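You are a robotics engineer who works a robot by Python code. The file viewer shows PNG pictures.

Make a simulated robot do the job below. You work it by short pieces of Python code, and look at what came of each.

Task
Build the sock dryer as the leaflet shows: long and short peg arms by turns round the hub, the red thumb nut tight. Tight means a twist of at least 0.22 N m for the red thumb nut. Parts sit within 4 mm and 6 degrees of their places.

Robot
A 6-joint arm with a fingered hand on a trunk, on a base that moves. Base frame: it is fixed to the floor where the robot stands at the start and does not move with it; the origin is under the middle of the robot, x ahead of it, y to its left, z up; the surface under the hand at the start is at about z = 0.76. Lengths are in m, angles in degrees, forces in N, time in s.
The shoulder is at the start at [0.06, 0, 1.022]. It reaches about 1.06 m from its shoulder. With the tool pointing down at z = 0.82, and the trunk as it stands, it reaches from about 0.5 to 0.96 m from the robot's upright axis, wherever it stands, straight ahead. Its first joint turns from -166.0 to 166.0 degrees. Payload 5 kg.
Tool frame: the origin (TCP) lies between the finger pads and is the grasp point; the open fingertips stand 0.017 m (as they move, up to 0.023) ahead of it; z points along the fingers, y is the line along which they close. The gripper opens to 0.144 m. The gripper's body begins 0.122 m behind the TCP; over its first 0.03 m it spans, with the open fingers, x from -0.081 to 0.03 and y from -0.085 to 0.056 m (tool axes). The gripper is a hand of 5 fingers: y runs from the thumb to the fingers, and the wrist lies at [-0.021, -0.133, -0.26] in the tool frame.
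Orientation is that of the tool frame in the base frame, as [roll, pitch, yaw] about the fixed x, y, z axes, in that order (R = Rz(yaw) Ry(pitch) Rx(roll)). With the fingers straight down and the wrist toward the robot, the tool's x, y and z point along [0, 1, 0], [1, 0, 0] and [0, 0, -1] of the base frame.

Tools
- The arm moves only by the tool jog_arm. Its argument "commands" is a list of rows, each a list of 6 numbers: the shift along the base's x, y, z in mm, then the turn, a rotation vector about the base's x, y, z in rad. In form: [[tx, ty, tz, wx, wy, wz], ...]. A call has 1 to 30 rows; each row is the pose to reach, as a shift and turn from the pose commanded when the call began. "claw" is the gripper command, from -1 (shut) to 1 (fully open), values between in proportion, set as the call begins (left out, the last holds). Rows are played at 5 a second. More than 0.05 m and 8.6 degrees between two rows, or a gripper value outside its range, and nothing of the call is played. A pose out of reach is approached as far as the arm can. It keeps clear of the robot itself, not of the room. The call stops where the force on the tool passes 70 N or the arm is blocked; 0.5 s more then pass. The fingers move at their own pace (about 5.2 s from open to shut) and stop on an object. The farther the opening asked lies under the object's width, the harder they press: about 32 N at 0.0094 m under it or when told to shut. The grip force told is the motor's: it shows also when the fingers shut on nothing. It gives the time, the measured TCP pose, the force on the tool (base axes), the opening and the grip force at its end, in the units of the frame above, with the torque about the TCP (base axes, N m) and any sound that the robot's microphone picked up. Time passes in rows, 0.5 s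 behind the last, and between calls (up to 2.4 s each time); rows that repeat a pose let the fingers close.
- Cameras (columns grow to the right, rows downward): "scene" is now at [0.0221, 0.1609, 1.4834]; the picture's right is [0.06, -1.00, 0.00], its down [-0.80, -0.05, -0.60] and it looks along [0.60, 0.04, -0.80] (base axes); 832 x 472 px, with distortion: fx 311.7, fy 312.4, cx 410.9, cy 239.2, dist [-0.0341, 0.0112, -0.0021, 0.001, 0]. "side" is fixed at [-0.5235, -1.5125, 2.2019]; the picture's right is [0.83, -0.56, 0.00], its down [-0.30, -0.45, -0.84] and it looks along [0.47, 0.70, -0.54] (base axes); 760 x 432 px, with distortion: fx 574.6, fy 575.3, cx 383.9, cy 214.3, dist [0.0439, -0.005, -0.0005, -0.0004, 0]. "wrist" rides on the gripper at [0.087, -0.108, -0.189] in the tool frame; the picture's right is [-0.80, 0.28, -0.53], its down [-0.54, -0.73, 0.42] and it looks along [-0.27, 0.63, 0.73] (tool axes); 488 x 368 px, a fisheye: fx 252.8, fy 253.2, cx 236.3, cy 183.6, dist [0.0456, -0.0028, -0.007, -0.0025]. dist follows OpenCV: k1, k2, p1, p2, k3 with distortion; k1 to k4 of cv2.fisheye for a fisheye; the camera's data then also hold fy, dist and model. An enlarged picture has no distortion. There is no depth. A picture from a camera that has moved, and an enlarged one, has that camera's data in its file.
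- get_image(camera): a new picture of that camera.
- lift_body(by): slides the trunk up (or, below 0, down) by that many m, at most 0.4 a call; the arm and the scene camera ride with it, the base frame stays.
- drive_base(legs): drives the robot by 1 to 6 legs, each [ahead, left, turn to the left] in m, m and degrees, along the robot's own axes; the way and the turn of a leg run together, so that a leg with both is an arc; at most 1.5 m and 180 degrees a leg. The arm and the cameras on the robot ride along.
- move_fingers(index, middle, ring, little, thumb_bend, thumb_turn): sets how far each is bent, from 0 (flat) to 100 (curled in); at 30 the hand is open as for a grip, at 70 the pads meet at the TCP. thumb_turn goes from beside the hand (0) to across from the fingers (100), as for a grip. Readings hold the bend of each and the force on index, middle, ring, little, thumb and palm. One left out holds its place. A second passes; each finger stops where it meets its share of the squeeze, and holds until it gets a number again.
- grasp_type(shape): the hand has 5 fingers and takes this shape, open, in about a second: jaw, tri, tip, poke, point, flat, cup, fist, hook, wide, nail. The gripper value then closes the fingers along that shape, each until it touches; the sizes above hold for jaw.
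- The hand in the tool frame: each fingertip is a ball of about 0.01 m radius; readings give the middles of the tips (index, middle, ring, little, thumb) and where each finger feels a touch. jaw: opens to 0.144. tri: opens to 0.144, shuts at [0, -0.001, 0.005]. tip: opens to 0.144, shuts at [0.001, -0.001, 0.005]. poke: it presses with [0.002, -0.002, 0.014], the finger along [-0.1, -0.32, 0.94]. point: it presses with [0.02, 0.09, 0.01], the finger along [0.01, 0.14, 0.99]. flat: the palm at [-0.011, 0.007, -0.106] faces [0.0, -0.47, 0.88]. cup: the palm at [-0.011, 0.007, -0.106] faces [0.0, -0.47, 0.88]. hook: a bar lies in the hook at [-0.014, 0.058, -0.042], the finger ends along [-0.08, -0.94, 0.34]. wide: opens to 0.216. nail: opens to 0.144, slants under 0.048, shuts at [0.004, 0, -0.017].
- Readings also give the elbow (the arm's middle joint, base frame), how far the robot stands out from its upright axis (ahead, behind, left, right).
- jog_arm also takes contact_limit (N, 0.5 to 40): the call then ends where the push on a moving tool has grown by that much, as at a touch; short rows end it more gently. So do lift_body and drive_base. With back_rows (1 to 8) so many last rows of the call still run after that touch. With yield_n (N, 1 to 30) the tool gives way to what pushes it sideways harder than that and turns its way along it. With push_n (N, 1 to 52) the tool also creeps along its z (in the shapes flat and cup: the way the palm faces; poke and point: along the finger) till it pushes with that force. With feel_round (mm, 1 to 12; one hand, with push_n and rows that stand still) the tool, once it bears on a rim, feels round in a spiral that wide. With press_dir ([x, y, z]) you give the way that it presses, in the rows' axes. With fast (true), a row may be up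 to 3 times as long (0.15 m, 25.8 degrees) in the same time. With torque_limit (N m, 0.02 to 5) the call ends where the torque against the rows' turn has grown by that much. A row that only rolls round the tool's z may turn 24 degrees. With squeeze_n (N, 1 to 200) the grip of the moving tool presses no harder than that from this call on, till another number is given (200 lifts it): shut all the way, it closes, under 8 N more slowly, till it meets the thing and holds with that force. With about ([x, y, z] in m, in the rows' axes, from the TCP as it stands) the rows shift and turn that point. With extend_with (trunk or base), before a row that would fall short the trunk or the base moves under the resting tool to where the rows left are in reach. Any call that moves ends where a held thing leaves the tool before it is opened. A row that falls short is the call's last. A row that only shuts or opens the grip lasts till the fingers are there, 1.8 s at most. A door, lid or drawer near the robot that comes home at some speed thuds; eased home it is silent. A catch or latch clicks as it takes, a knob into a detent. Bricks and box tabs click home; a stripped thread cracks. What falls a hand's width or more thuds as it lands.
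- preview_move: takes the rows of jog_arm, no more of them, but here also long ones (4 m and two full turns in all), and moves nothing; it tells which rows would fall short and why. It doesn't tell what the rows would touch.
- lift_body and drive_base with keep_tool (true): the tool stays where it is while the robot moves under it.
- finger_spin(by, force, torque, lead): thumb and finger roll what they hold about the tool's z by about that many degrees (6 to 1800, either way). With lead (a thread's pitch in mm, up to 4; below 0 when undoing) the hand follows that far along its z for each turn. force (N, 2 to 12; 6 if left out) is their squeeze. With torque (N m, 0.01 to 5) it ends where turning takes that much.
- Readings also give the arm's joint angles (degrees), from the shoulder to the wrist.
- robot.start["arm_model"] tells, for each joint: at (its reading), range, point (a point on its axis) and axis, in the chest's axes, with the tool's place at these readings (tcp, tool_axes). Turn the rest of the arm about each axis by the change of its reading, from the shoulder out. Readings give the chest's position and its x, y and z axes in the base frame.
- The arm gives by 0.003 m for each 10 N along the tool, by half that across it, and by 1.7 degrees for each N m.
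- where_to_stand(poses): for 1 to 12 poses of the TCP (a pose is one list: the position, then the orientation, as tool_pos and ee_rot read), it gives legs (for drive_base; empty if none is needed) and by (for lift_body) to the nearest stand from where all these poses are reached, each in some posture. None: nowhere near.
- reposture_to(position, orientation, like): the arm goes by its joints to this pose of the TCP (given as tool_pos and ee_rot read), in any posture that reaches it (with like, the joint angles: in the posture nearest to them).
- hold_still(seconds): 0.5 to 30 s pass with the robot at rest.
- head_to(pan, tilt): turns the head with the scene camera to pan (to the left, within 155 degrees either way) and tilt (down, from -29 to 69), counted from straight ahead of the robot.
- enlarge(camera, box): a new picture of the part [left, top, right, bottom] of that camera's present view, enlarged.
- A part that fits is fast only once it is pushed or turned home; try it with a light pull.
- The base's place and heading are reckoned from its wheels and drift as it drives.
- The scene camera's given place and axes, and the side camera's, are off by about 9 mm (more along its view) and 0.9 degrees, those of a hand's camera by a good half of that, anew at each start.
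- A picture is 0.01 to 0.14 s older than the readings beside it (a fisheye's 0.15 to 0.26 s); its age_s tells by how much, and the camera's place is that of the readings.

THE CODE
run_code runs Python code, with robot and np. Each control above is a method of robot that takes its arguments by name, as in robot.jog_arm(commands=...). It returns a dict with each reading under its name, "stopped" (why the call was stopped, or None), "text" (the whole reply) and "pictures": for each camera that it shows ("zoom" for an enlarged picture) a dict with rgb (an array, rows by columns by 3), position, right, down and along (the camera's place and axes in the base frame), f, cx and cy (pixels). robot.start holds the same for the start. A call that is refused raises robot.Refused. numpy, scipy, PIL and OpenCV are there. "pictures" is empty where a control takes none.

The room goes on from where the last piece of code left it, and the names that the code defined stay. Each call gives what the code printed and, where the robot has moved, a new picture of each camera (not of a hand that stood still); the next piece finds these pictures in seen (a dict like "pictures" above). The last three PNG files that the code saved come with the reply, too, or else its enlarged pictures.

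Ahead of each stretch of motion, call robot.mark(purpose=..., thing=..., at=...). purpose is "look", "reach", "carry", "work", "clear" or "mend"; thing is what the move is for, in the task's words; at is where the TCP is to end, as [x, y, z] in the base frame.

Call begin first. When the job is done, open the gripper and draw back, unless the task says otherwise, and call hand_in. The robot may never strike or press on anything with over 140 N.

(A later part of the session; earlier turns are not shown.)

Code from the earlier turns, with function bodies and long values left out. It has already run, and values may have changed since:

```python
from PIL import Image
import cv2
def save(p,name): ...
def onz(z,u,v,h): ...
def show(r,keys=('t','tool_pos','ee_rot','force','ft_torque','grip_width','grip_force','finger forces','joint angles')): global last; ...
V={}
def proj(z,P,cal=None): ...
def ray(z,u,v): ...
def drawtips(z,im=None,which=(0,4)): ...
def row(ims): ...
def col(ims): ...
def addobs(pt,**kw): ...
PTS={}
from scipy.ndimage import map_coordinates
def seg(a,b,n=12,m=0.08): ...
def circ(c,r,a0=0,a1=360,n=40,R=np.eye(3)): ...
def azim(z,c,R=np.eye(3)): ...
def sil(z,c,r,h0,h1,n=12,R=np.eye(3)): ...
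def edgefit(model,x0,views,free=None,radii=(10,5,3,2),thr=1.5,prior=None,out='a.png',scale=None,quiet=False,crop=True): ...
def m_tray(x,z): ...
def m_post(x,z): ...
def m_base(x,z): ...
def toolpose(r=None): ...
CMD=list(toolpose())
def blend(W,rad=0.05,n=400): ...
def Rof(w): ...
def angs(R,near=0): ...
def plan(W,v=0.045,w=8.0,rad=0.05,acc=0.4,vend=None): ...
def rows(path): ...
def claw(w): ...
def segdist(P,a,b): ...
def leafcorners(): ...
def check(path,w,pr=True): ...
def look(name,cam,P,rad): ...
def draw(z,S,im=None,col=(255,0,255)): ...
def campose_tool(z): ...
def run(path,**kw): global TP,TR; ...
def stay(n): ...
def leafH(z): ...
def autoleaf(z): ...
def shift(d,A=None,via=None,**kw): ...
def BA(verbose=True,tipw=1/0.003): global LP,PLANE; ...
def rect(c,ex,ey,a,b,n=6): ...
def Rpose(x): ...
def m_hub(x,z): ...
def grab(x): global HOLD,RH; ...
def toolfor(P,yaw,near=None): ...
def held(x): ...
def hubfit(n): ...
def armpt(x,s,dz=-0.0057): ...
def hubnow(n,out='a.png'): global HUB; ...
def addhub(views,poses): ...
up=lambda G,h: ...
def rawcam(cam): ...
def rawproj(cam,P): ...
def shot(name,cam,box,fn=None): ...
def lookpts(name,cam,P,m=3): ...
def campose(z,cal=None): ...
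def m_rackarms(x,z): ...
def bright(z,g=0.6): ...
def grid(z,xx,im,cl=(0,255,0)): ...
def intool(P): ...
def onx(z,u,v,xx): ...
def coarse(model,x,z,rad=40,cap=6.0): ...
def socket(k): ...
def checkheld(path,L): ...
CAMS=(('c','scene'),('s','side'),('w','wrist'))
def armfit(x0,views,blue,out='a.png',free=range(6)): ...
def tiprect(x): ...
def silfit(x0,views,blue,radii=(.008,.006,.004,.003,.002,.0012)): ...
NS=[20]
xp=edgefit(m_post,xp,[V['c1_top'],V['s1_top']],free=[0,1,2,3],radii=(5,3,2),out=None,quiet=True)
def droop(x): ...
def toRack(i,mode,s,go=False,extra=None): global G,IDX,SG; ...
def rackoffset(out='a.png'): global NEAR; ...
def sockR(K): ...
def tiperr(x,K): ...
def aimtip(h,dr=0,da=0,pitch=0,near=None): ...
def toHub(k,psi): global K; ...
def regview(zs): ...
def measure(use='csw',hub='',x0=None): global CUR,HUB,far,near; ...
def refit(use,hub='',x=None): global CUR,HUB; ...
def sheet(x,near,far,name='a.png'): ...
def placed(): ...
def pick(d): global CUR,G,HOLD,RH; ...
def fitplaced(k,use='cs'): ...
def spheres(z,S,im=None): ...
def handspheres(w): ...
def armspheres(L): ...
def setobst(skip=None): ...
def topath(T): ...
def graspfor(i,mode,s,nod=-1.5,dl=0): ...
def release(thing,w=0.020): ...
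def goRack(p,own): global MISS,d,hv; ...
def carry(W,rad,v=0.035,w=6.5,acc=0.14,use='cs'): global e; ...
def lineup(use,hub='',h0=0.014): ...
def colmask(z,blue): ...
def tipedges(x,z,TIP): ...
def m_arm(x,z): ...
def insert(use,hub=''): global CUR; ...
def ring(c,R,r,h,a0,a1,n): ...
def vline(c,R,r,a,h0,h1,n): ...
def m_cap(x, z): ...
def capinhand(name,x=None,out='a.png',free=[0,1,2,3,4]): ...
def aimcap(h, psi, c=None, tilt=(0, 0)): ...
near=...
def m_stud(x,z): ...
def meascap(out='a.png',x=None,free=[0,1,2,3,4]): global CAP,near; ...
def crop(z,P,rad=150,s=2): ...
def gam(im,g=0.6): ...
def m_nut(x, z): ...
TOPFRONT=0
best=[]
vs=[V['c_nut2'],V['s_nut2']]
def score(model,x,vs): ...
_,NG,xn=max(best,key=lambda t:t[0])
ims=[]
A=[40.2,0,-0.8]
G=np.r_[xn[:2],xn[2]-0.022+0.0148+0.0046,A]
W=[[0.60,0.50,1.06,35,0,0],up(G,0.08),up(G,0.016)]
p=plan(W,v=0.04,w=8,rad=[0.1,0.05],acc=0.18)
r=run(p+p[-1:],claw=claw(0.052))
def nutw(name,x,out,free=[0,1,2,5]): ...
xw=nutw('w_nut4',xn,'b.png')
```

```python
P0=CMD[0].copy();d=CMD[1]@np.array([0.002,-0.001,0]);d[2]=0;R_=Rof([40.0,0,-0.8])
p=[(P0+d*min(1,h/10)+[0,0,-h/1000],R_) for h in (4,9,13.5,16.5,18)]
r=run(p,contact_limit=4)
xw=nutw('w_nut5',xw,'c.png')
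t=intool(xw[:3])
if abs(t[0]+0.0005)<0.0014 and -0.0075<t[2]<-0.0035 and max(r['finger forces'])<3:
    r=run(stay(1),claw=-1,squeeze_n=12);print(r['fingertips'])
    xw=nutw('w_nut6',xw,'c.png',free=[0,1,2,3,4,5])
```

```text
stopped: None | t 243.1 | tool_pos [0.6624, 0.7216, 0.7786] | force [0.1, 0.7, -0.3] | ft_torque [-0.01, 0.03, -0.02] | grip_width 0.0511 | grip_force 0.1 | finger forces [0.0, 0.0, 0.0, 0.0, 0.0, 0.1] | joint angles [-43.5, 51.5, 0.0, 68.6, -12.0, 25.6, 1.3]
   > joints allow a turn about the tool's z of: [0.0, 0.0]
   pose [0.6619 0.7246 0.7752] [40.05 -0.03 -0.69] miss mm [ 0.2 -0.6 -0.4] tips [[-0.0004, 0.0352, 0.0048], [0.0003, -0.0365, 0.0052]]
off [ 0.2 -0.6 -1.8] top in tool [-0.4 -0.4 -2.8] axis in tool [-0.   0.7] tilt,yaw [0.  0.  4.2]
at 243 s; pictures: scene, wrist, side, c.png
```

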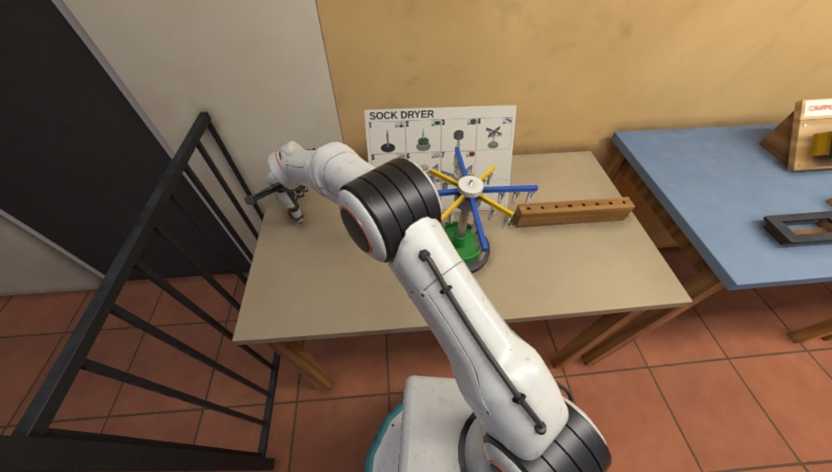

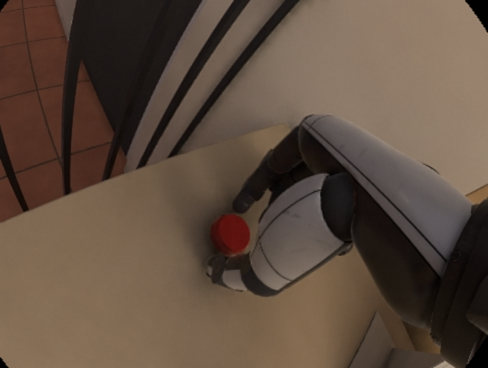

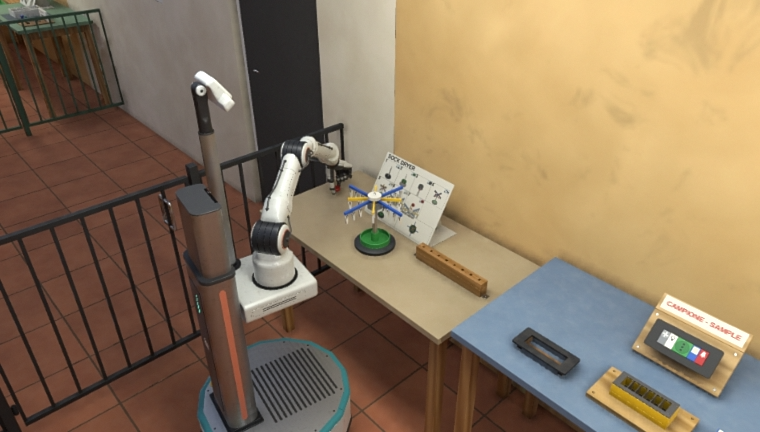

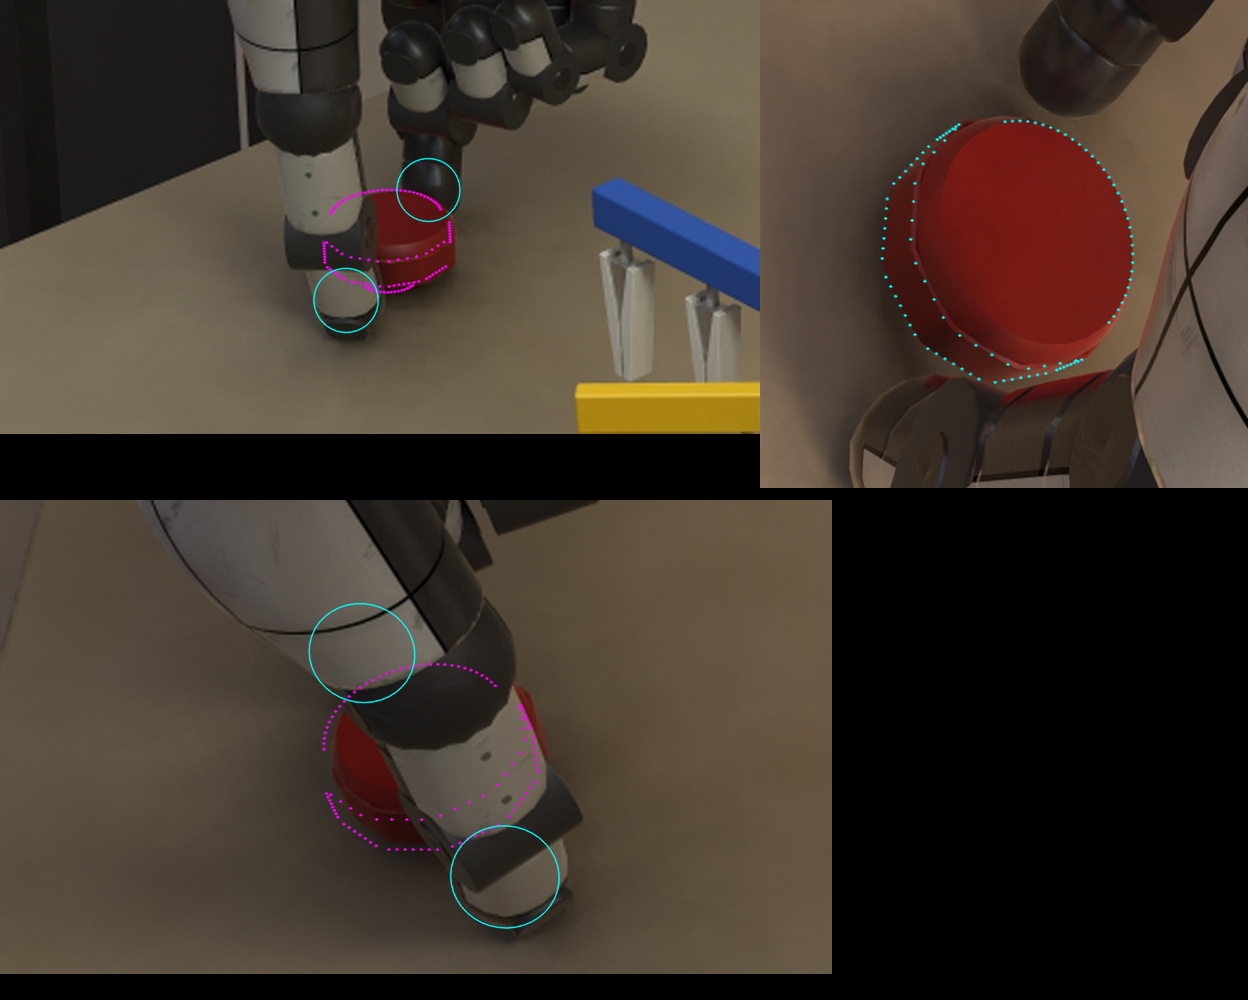

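```python
p=[(CMD[0]+[0,0,-0.0012],CMD[1])]*4
r=run(p,claw=-1,squeeze_n=12);print(r['fingertips'])
xw=nutw('w_nut6',xw,'d.png',free=[0,1,2,5])
```

```text
stopped: None | t 244.4 | tool_pos [0.6614, 0.722, 0.7779] | force [-0.9, 0.0, 2.2] | ft_torque [-0.04, 0.05, 0.02] | grip_width 0.0372 | grip_force 12.3 | finger forces [8.0, 0.0, 0.0, 0.0, 10.3, 0.0] | joint angles [-43.5, 51.6, 0.0, 68.5, -11.9, 25.7, 1.2]
   > mean force: [-0.82, -0.71, 2.41]
   > touch: [[0.0018, 0.0205, 0.0045], -, -, -, [0.001, -0.0218, 0.0072]]
   > joints allow a turn about the tool's z of: [0.0, 0.0]
   pose [0.6616 0.7243 0.7746] [40.04  0.   -0.57] miss mm [-0.3 -0.3  0.5] tips [[0.001, 0.0282, 0.0053], [-0.0001, -0.0274, 0.0037]]
[[0.001, 0.0282, 0.0053], [-0.0117, -0.0055, -0.0713], [-0.0355, -0.0103, -0.0815], [-0.0509, -0.0111, -0.0913], [-0.0001, -0.0274, 0.0037]]
off [1.5 1.1 0.5] top in tool [-0.6  1.9 -3.9] axis in tool [0.  0.6] tilt,yaw [0.  0.  5.1]
at 244 s; pictures: scene, wrist, side, d.png
```

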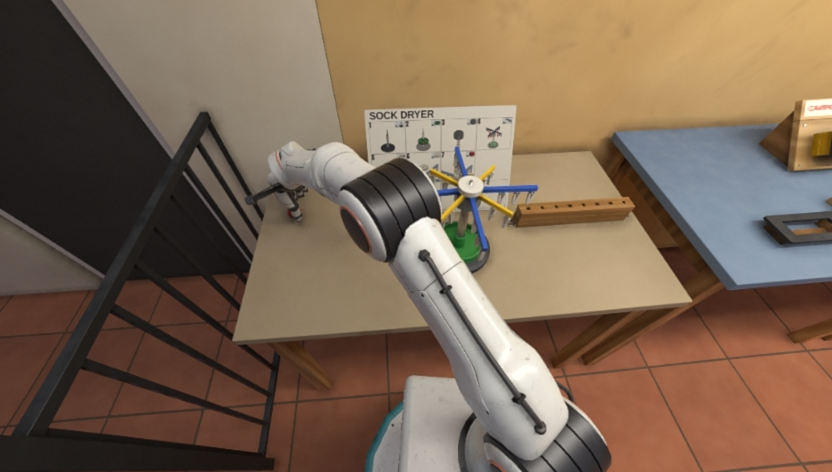

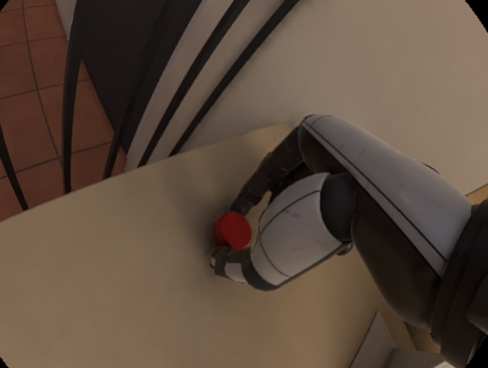

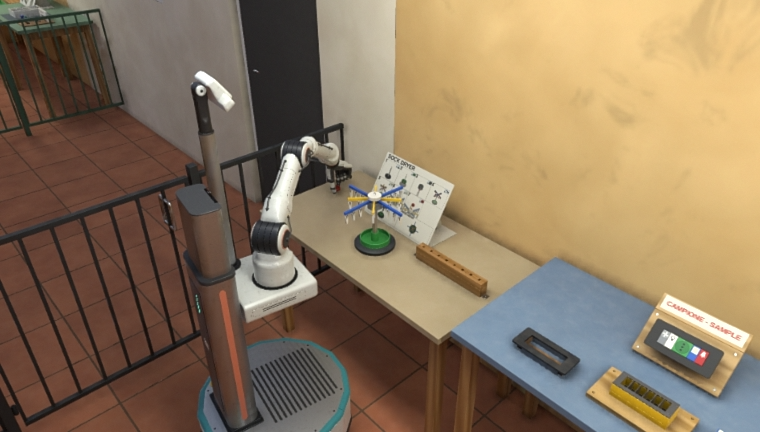

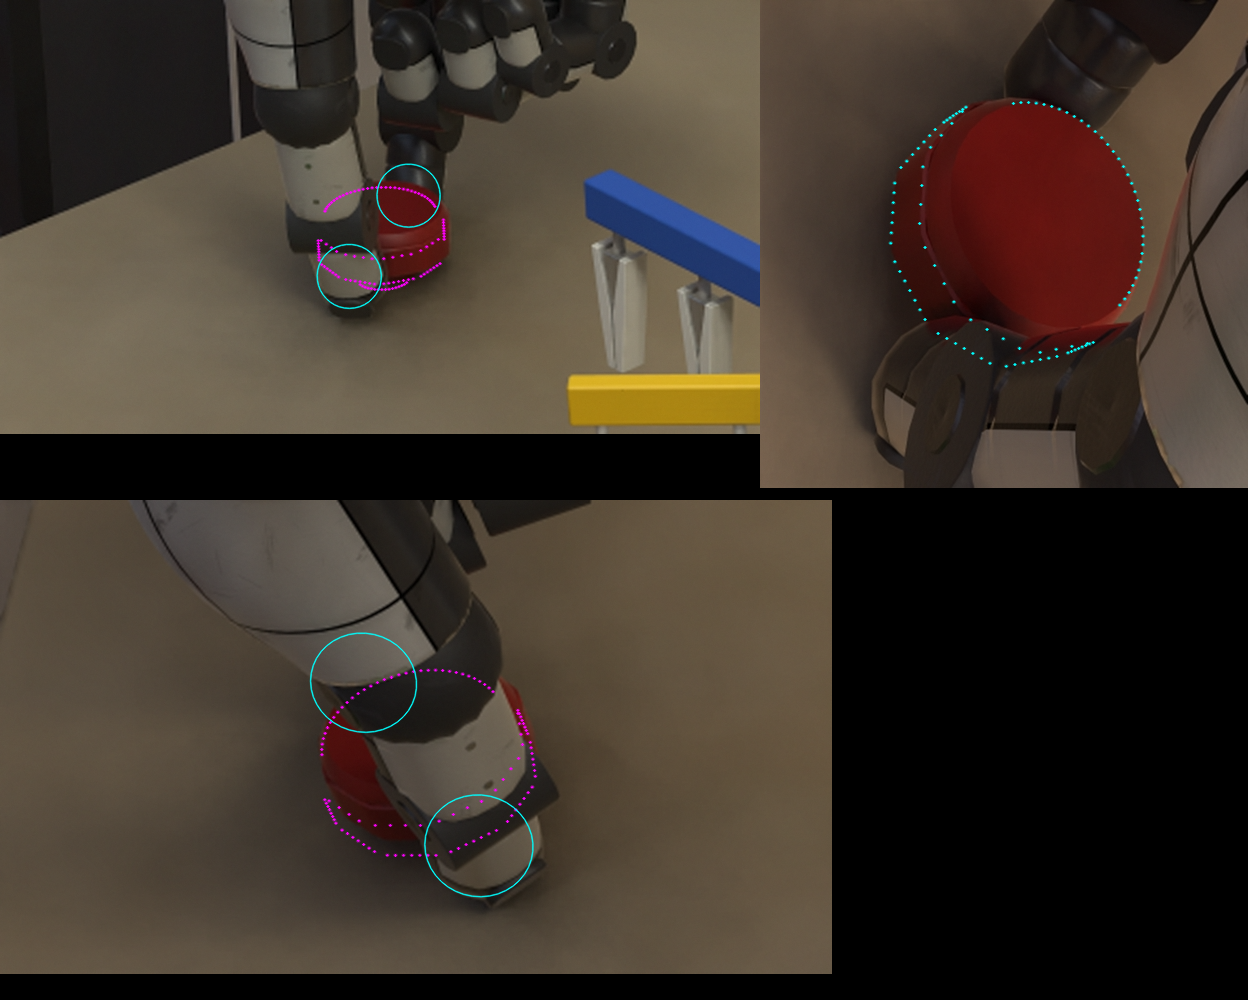

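```python
NUT=xw.copy();NUT[3:5]=0;grab(NUT);HOLD=np.array([0,0.0008,-0.0042]);THK=0.022
T=aimcap(0.009,-45);a0=angs(CMD[1]);print(T)
W=[[*(CMD[0]+[0,0,.09]),*a0],[0.60,0.50,1.075,0,0,-.6],up(T,0.026),T]
p=plan(W,v=0.034,w=6,rad=[0.06,0.10,0.025],acc=0.12);b,Q=check(p,0.04);txt=robot.preview_move(commands=rows(p))['text'].split('\n')[0];print(txt)
if txt.startswith('every') and len(p)<30 and min(v[0] for k,v in b.items() if k!='table')>0.015:
    robot.mark(purpose='carry',thing='red thumb nut',at=(T[:3]-[0,0,0.011]).tolist())
    r=run(p+p[-1:])
def measnut(out='a.png',x=None,free=[0,1,2,3,4,5],use=(0,1),prior=None,radii=(10,7,5,3,2)):
    global near
    NS[0]+=1;x=held(NUT) if x is None else x;near=[look('%s%d_n'%(k,NS[0]),c,x[:3]-[0,0,.016],0.034) for k,c in CAMS]
    y=edgefit(m_nut,x,[near[i] for i in use],free=free,radii=radii,thr=1.0,out=None,prior=prior)
    B=y[:3]-Rpose(y)[:,2]*THK;print('moved vs predicted',((y-x)[:3]*1000).round(1),'underside vs stud top',((B-xp[:3])*1000).round(2),'tilt,yaw',np.degrees(y[3:6]).round(2))
    shownut(y,out);return y
def shownut(y,out='a.png'):
    ims=[]
    for z,(rad,s) in zip(near,[(200,1.5),(120,2.5),(200,1.5)]):
        z2=dict(z);z2['rgb']=draw(z,m_stud(xp,z),draw(z,m_nut(y,z),gam(z['rgb'],0.75),(0,255,255)),(0,255,0));ims.append(crop(z2,y[:3]-[0,0,.016],rad,s))
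    Image.fromarray(np.hstack(ims)).save(out)
y=measnut('e.png')
```

```text
[  0.5731   0.2239   1.044  -45.       0.0027  -0.5728]
rows 27 clear {'post': (26, 26, 0), 'table': (7, 0, 0), 'hub': (32, 26, 27), 'p6': (37, 26, 27), 'p6_0': (69, 26, 29), 'p4': (42, 26, 0), 'p0': (38, 26, 12), 'p0_0': (73, 26, 12), 'p2': (39, 26, 0), 'p2_0': (74, 26, 0), 'p1': (46, 26, 12), 'p1_0': (79, 21, 12), 'p3': (37, 26, 0), 'p3_0': (61, 26, 0), 'p7': (37, 26, 12), 'p7_0': (61, 26, 12), 'p5': (43, 26, 27), 'p5_0': (73, 26, 27)} q end [-22.  -5. 111. -60.  75.  60.] max dq [2.3 4.6 4.2 4.4 3.9 6.1] err 0.1 min sv 0.061
every row is in reach
stopped: None | t 250.2 | tool_pos [0.5744, 0.2214, 1.0459] | force [-0.4, 0.4, -0.2] | ft_torque [-0.03, 0.01, -0.02] | grip_width 0.0359 | grip_force 12.2 | finger forces [10.2, 0.0, 0.0, 0.0, 10.2, 0.1] | joint angles [-21.7, -5.4, 0.0, 110.9, -59.9, 75.0, 59.6]
   > touch: [[0.0021, 0.0208, 0.0045], -, -, -, [0.0004, -0.019, 0.0038]]
   > joints allow a turn about the tool's z of: [100.0, -170.0]
   pose [0.5749 0.2235 1.0442] [-44.58  -0.33  -0.81] miss mm [ 1.8 -0.4  0.2] tips [[0.001, 0.0282, 0.0053], [0.0008, -0.0272, 0.0045]]
fit [ 0.5758  0.2229  1.0488  0.0125  0.0044 -1.3744  0.0205  0.0177  0.0046  0.0136  0.022   0.009 ] n [92, 106] med 0.35 sd*1e3 [0.05 0.04 0.04 2.74 1.78 9.82]
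moved vs predicted [ 0.3 -0.   0.4] underside vs stud top [ 2.01 -0.15  9.59] tilt,yaw [  0.71   0.25 -78.75]
at 250 s; pictures: scene, wrist, side, e.png
```

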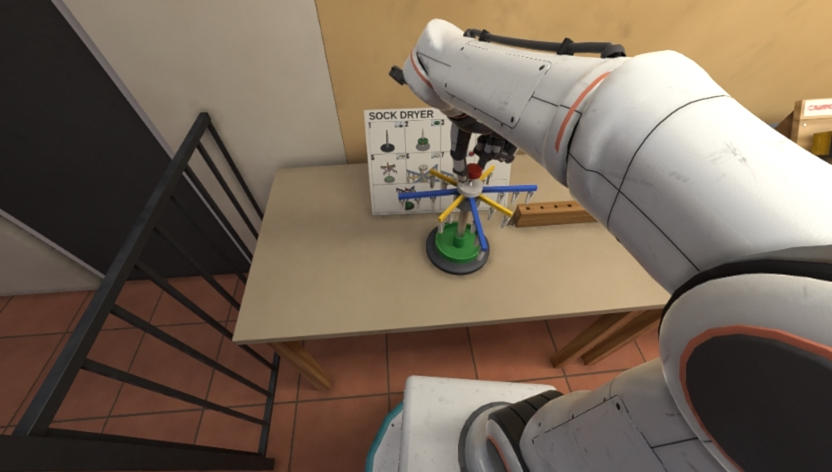

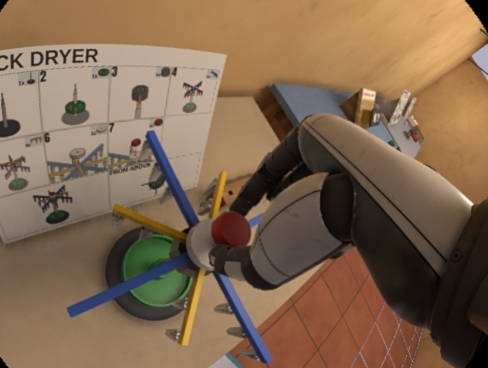

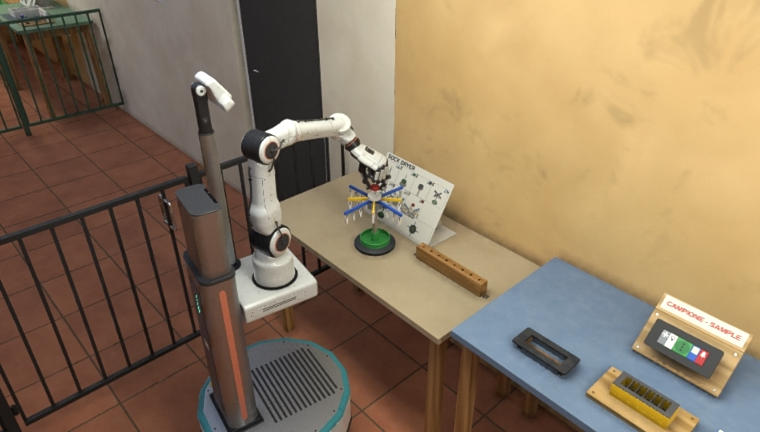

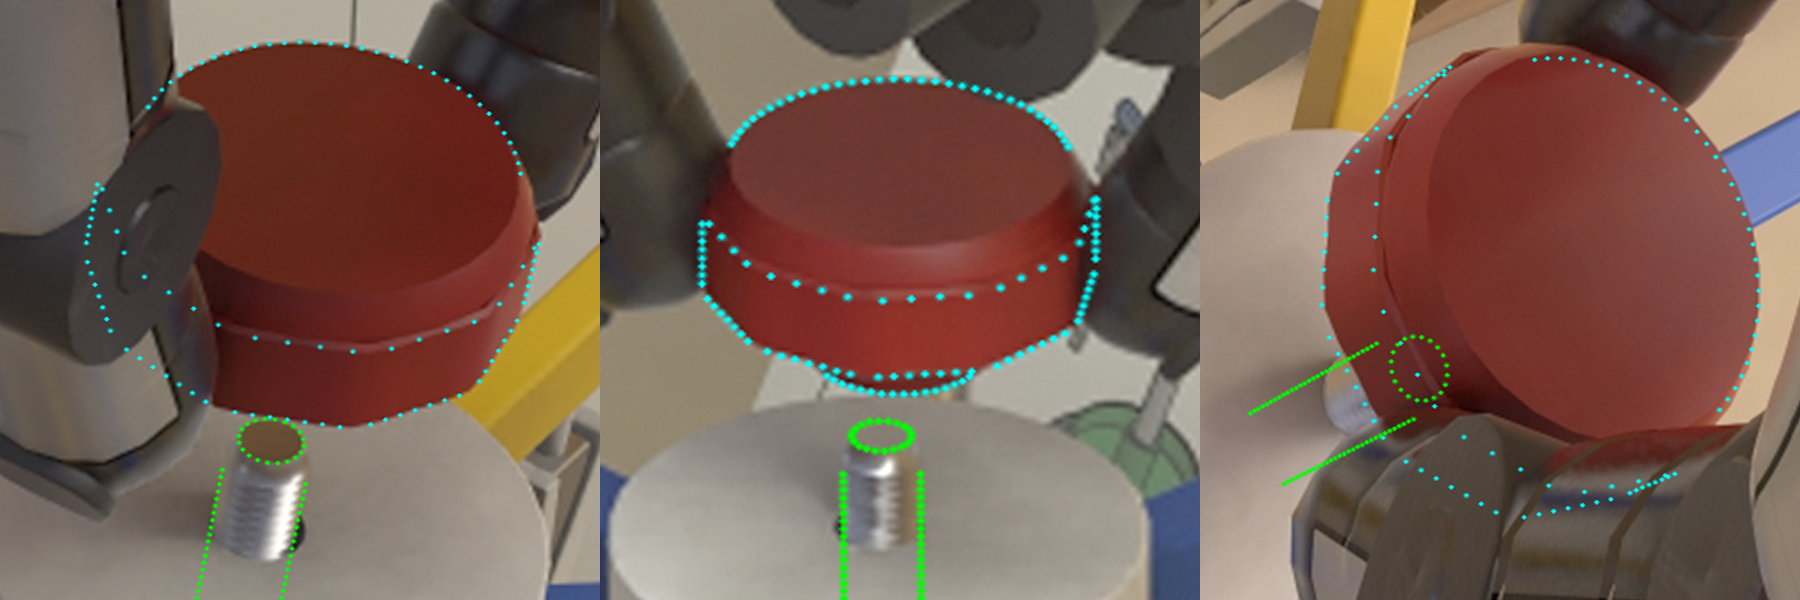

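```python
TOPFRONT=1
y=edgefit(m_nut,y,near[:2],free=[0,1,2,3,4,5,7],radii=(4,3,2),thr=0.6,out=None);print(np.degrees(y[3:6]))
def m_st2(x,z): return np.vstack([sil(z,x[:3],0.004,-0.009,-0.003,12),circ(x[:3],0.003,n=24)])
st=edgefit(m_st2,xp[:3],near[:2],radii=(3,2),thr=1,out=None);print('stud vs before',(st-xp[:3])*1000)
xp[:3]=(xp[:3]+st)/2
NUT=y;grab(NUT);print('hold',HOLD*1000)
T=aimcap(0.002,angs(CMD[1])[0]);print(T,angs(CMD[1]))
p=plan([up(T,0.003),T],v=0.004,w=1,rad=0.002);r=run(p+p[-1:]);y=measnut('a.png')
```

```text
fit [ 0.5758  0.223   1.049   0.0112 -0.0007 -1.3825  0.0205  0.0174  0.0046  0.0136  0.022   0.009 ] n [116, 130] med 0.37 sd*1e3 [0.05 0.03 0.04 2.26 2.32 7.92 0.04]
[  0.6394  -0.0401 -79.2113]
fit [0.5735 0.2234 1.0173] n [35, 47] med 0.3 sd*1e3 [0.06 0.03 0.06]
stud vs before [-0.1379  0.0416  0.0927]
hold [ 0.1987  1.0626 -4.7087]
[  0.5727   0.2239   1.0366 -44.5844  -0.8169  -1.226 ] [-44.5757  -0.3334  -0.8059]
stopped: None | t 252.1 | tool_pos [0.5703, 0.2221, 1.0385] | force [-1.4, 0.4, 0.4] | ft_torque [-0.05, -0.04, -0.06] | grip_width 0.0347 | grip_force 12.0 | finger forces [10.1, 0.0, 0.0, 0.0, 10.1, 0.1] | joint angles [-22.4, -5.7, 0.0, 112.6, -60.9, 74.1, 61.8]
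   > touch: [[0.0033, 0.0208, 0.005], -, -, -, [-0.0011, -0.0181, 0.0037]]
   > joints allow a turn about the tool's z of: [100.0, -170.0]
   pose [0.5709 0.223  1.0368] [-44.56  -0.42  -1.46] miss mm [-1.9 -0.9  0.3] tips [[0.001, 0.0282, 0.0053], [-0.0003, -0.0269, 0.0044]]
fit [ 0.5726  0.2233  1.0408 -0.0079 -0.0116 -1.3513  0.0205  0.0174  0.0046  0.0136  0.022   0.009 ] n [101, 140] med 0.44 sd*1e3 [0.05 0.03 0.04 2.3  1.73 9.46]
moved vs predicted [ 0.9  0.8 -0.7] underside vs stud top [-0.71 -0.27  1.55] tilt,yaw [ -0.45  -0.66 -77.42]
at 252 s; pictures: scene, wrist, side, a.png
```

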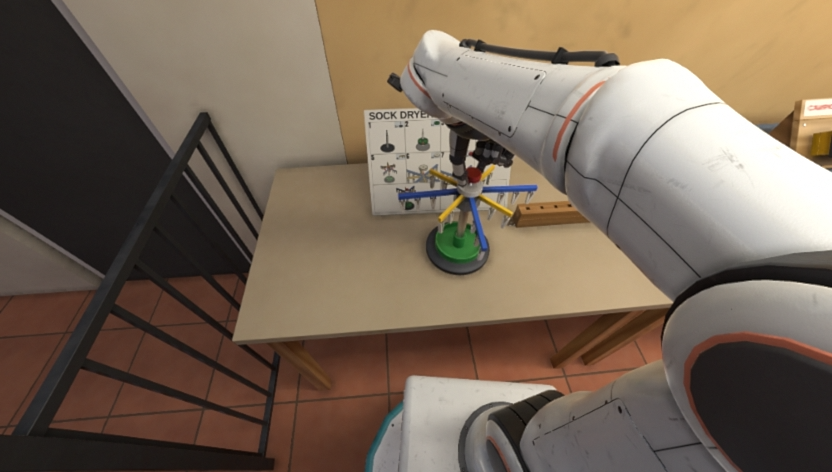

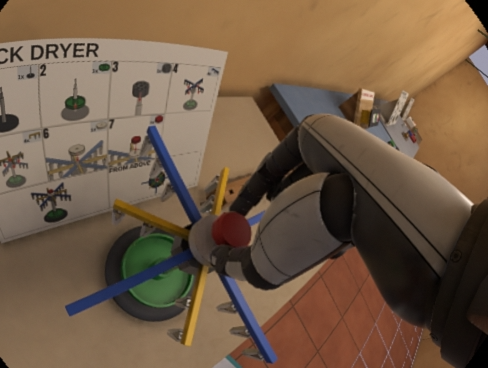

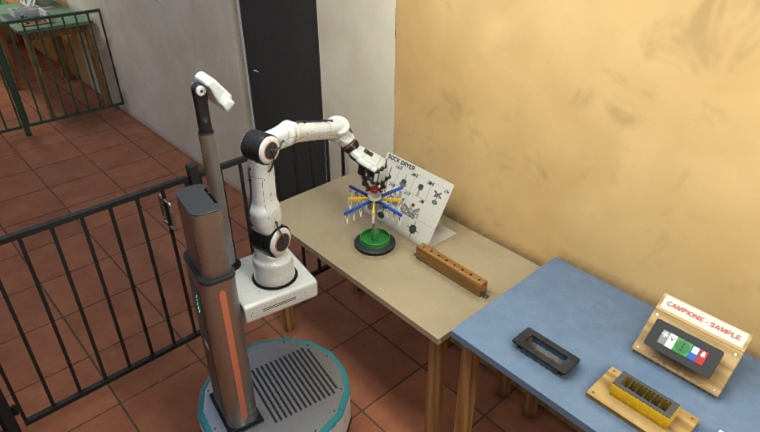

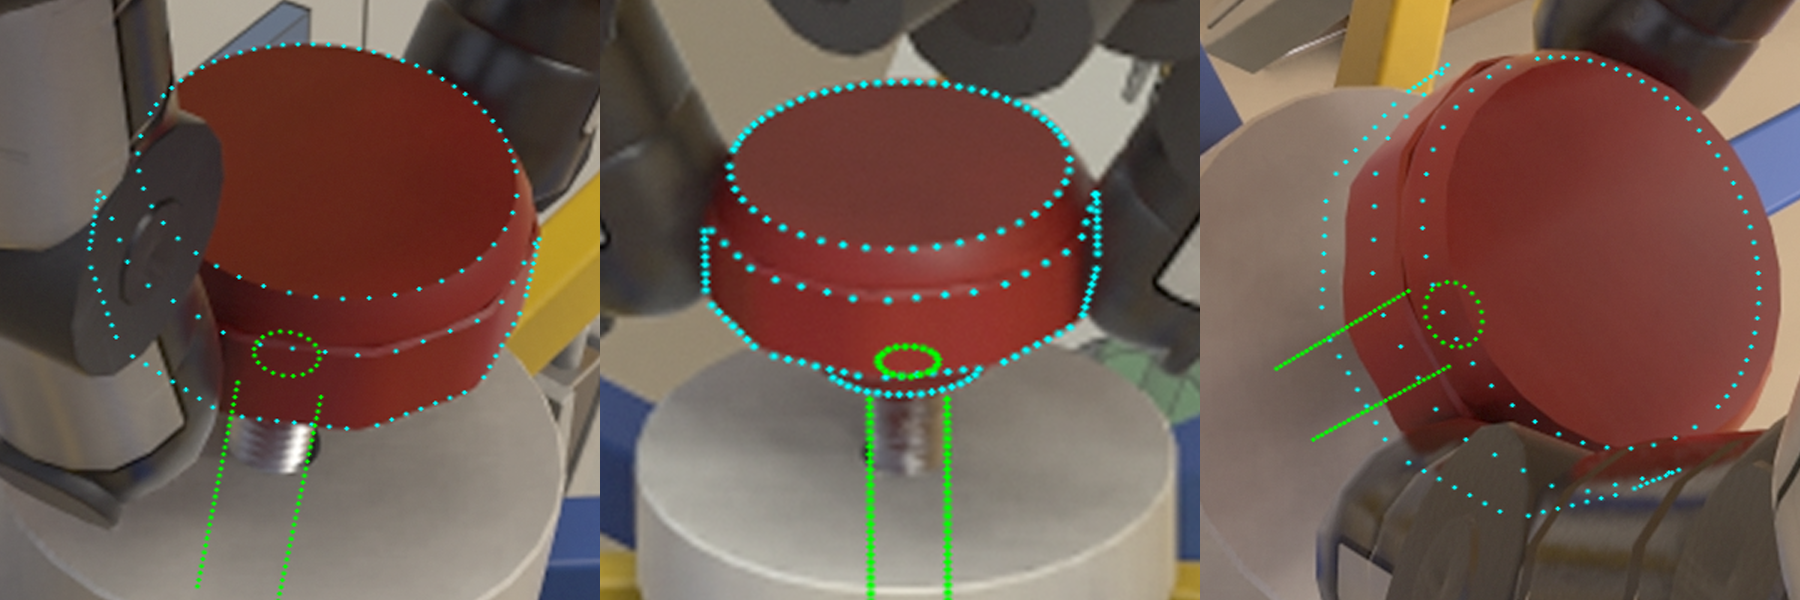

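```python
NUT=y;grab(NUT);P0=CMD[0].copy();a0=angs(CMD[1]);R_=Rof([a0[0],a0[1]+0.1,a0[2]+0.55])
p=[(P0+[0.0007,0.00015,-h/1000],R_) for h in (0.6,1.4,2.3,3.2,4.1,5,6,7,8,9,10)]
r=run(p,contact_limit=3.0);y=measnut('b.png')
```

```text
stopped: stopped in row 11: the force on the tool changed by as much as was asked; the commanded pose now lies on the row's line, as far along as the tool got | t 254.9 | tool_pos [0.5723, 0.2228, 1.0316] | force [0.3, 1.8, -0.2] | ft_torque [0.03, -0.01, 0.03] | grip_width 0.0347 | grip_force 11.8 | finger forces [9.6, 0.0, 0.0, 0.0, 10.4, 0.0] | joint angles [-21.9, -5.1, 0.0, 112.9, -60.0, 73.1, 61.9]
   > touch: [[0.002, 0.0209, 0.0054], -, -, -, [0.0001, -0.019, 0.0052]]
   > joints allow a turn about the tool's z of: [110.0, -170.0]
   > stopped in row 11: the force on the tool changed by as much as was asked; the commanded pose now lies on the row's line, as far along as the tool got
   pose [0.572  0.2237 1.0277] [-44.51  -0.45  -0.67] miss mm [0.4 0.6 0.8] tips [[0.001, 0.0282, 0.0053], [0.0007, -0.0261, 0.0039]]
fit [ 0.5736  0.2234  1.0331  0.0012 -0.0043 -1.3762  0.0205  0.0174  0.0046  0.0136  0.022   0.009 ] n [101, 130] med 0.41 sd*1e3 [0.05 0.03 0.04 2.38 2.01 9.21]
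moved vs predicted [-0.1 -0.6  1.4] underside vs stud top [ 0.14  0.   -6.2 ] tilt,yaw [  0.07  -0.24 -78.85]
at 255 s; pictures: scene, wrist, side, b.png
```

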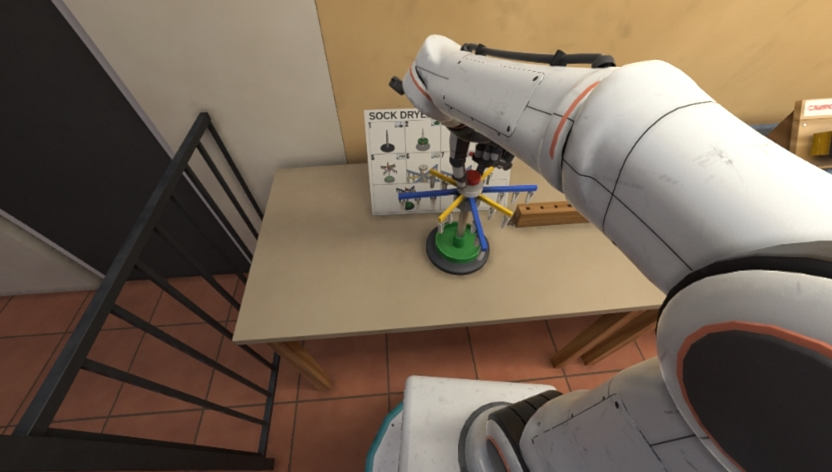

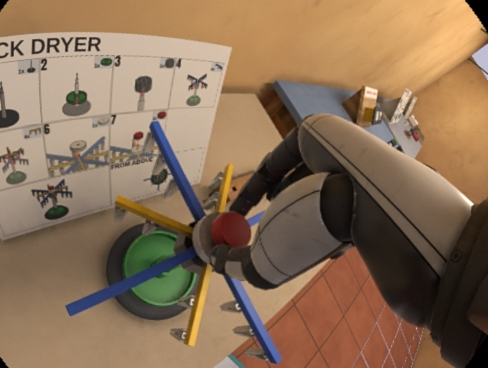

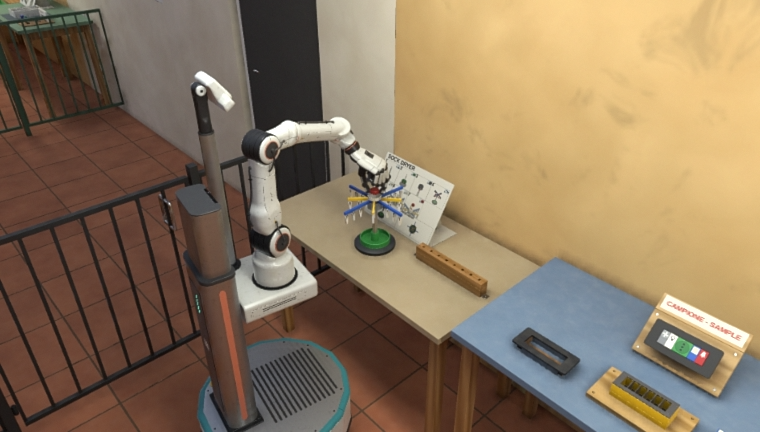

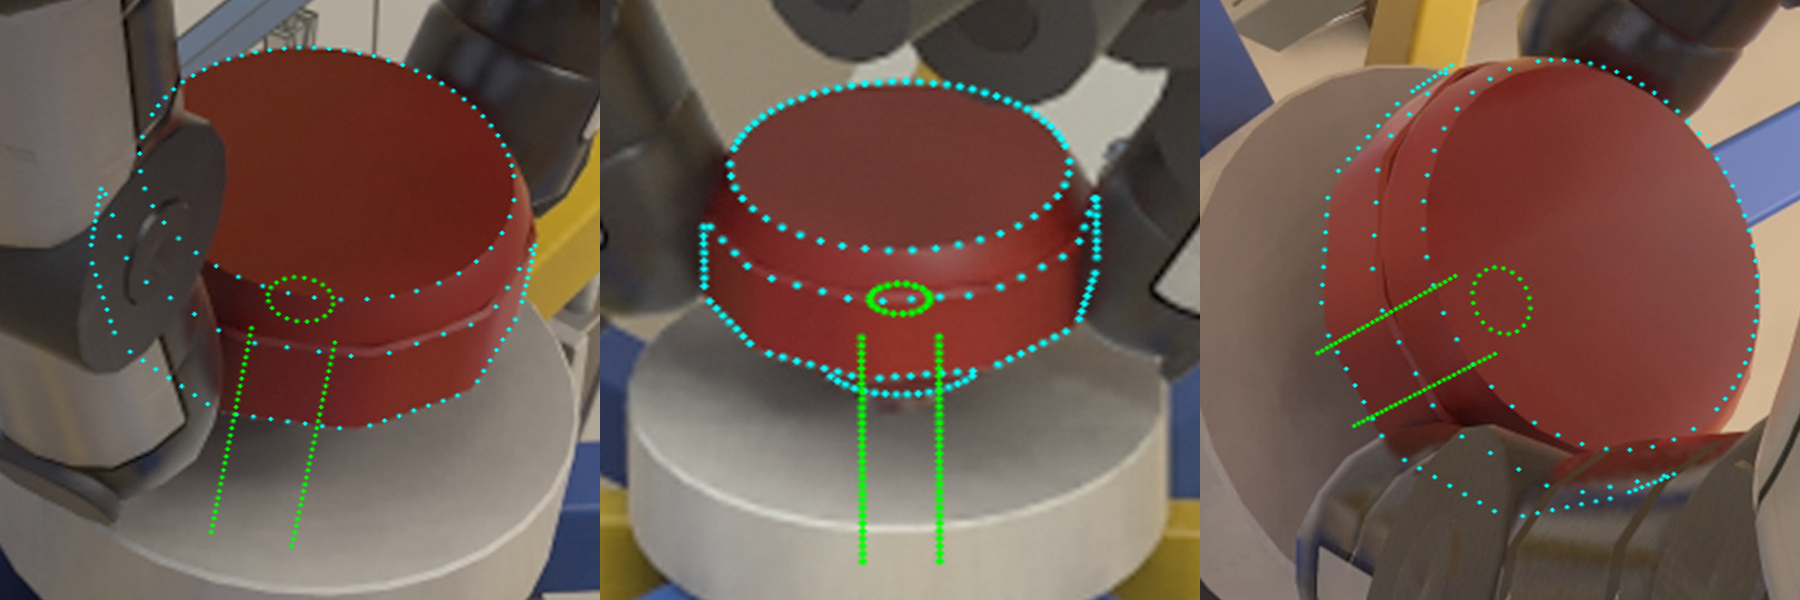

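```python
z7=shot('wl7b','wrist',[100,110,180,190]);save(z7,'f.png')
NUT=y;z0=y[2]
robot.mark(purpose='work',thing='red thumb nut',at=(CMD[0]-[0,0,0.005]).tolist())
r=robot.finger_spin(by=360,force=6,torque=0.12,lead=1.25);show(r);CMD[:]=toolpose();print(CMD[0],angs(CMD[1]),r['fingertips'])
def nutnow(out):
    global near
    NS[0]+=1;near=[look('%s%d_n'%(k,NS[0]),c,NUT[:3]-[0,0,.016],0.034) for k,c in CAMS];c=[]
    for dz in np.arange(-0.006,0.002,0.0005):
        for yaw in range(0,36,4):
            x=NUT.copy();x[2]+=dz;x[5]=np.radians(yaw);c.append((score(m_nut,x,near[:2]),x))
    x=max(c,key=lambda t:t[0])[1];y=edgefit(m_nut,x,near[:2],free=[0,1,2,3,4,5],radii=(7,5,3,2),thr=1.0,out=None,quiet=True)
    B=y[:3]-Rpose(y)[:,2]*THK;print('nut top',y[:3],'moved mm',((y-NUT)[:3]*1000).round(2),'underside vs stud top',((B-xp[:3])*1000).round(2),'tilt,yaw',np.degrees(y[3:6]).round(2));shownut(y,out);return y
y=nutnow('c.png')
```

```text
stopped: None | t 273.5 | tool_pos [0.5711, 0.224, 1.0296] | ee_rot [179.1, 0.5, 45.0] | force [-0.6, -0.8, -0.3] | ft_torque [0.01, 0.0, 0.03] | grip_width 0.0415 | grip_force 0.0 | finger forces [0.0, 0.0, 0.1, 0.0, 0.1, 0.0] | joint angles [-22.1, -4.9, 0.0, 112.8, -60.3, 73.4, 62.5]
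   > fingers rolled: 358.0
   > strokes: 9
[0.5731 0.2236 1.0271] [-44.9767  -0.5549  -0.8973] [[0.0083, 0.0317, 0.0059], [-0.0114, -0.0043, -0.0734], [-0.0351, -0.0086, -0.0836], [-0.0513, -0.009, -0.0927], [-0.0063, -0.0295, 0.0057]]
nut top [0.5736 0.2234 1.0313] moved mm [-0.01  0.02 -1.8 ] underside vs stud top [ 0.14 -0.02 -8.  ] tilt,yaw [-0.04 -0.27 25.09]
at 273 s; pictures: scene, wrist, side, f.png, c.png
```

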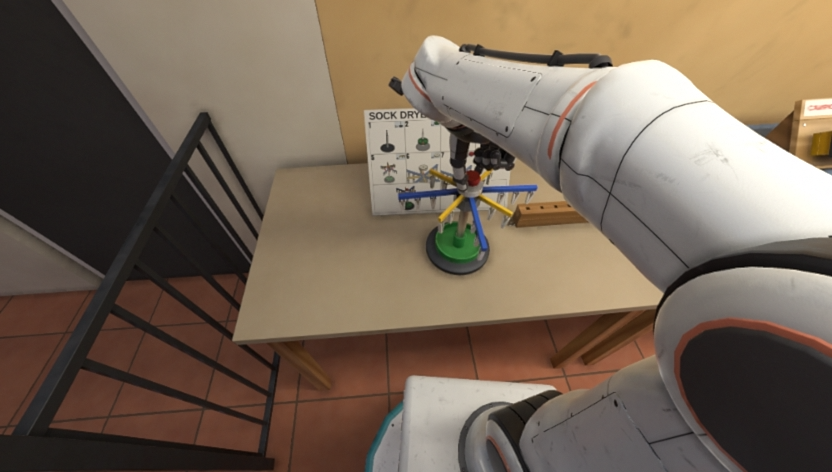

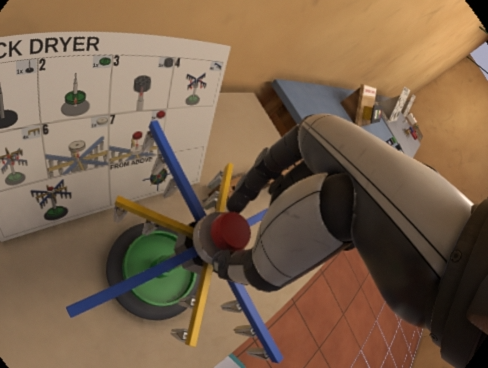

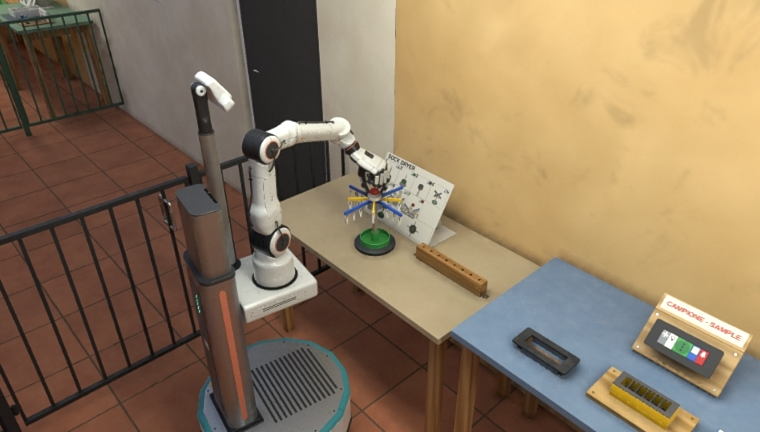

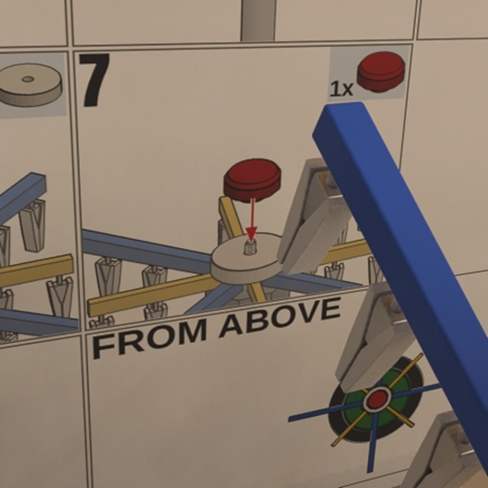

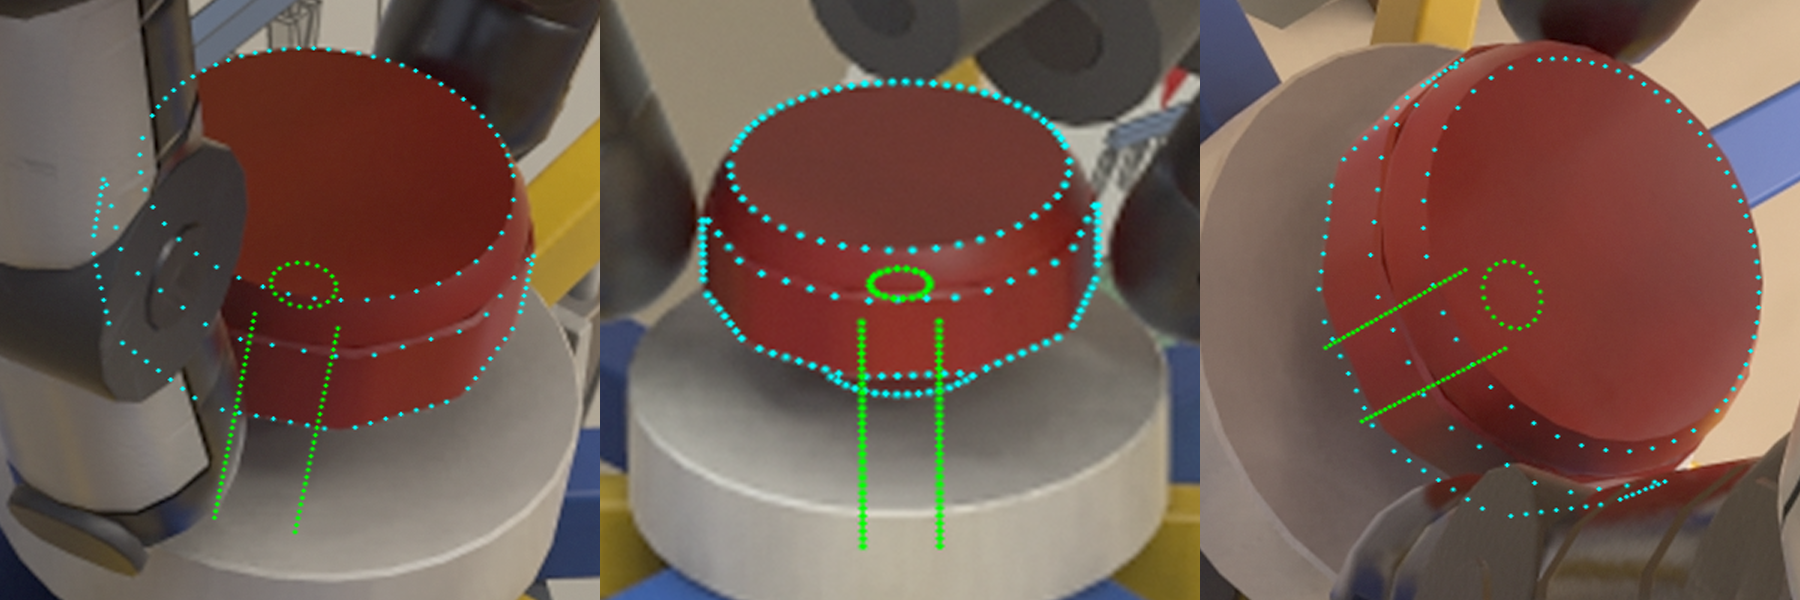

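```python
NUT=y
r=robot.finger_spin(by=900,force=10,torque=0.32,lead=1.4);show(r);CMD[:]=toolpose();print(CMD[0],angs(CMD[1]),r['fingertips'])
y=nutnow('d.png')
```

```text
stopped: None | t 341.6 | tool_pos [0.5682, 0.225, 1.0246] | ee_rot [179.5, 0.4, 65.7] | force [0.4, 0.2, -0.1] | ft_torque [-0.02, -0.02, 0.0] | grip_width 0.0465 | grip_force 0.0 | finger forces [0.2, 0.0, 0.0, 0.0, 0.0, 0.0] | joint angles [-17.2, -11.0, 0.0, 119.4, -48.4, 55.1, 44.7]
   > mean force: [0.63, 0.72, 0.14]
   > fingers rolled: 900.0
   > strokes: 22
[0.569  0.225  1.0226] [-24.3226  -0.4057  -0.5615] [[0.0003, 0.0339, 0.0063], [-0.0129, -0.0062, -0.0692], [-0.0349, -0.0101, -0.0831], [-0.0519, -0.0114, -0.0926], [-0.0005, -0.0338, 0.0035]]
nut top [0.5738 0.2235 1.0279] moved mm [ 0.13  0.08 -3.37] underside vs stud top [  0.22   0.07 -11.38] tilt,yaw [-0.   -0.12 13.71]
at 342 s; pictures: scene, wrist, side, d.png
```

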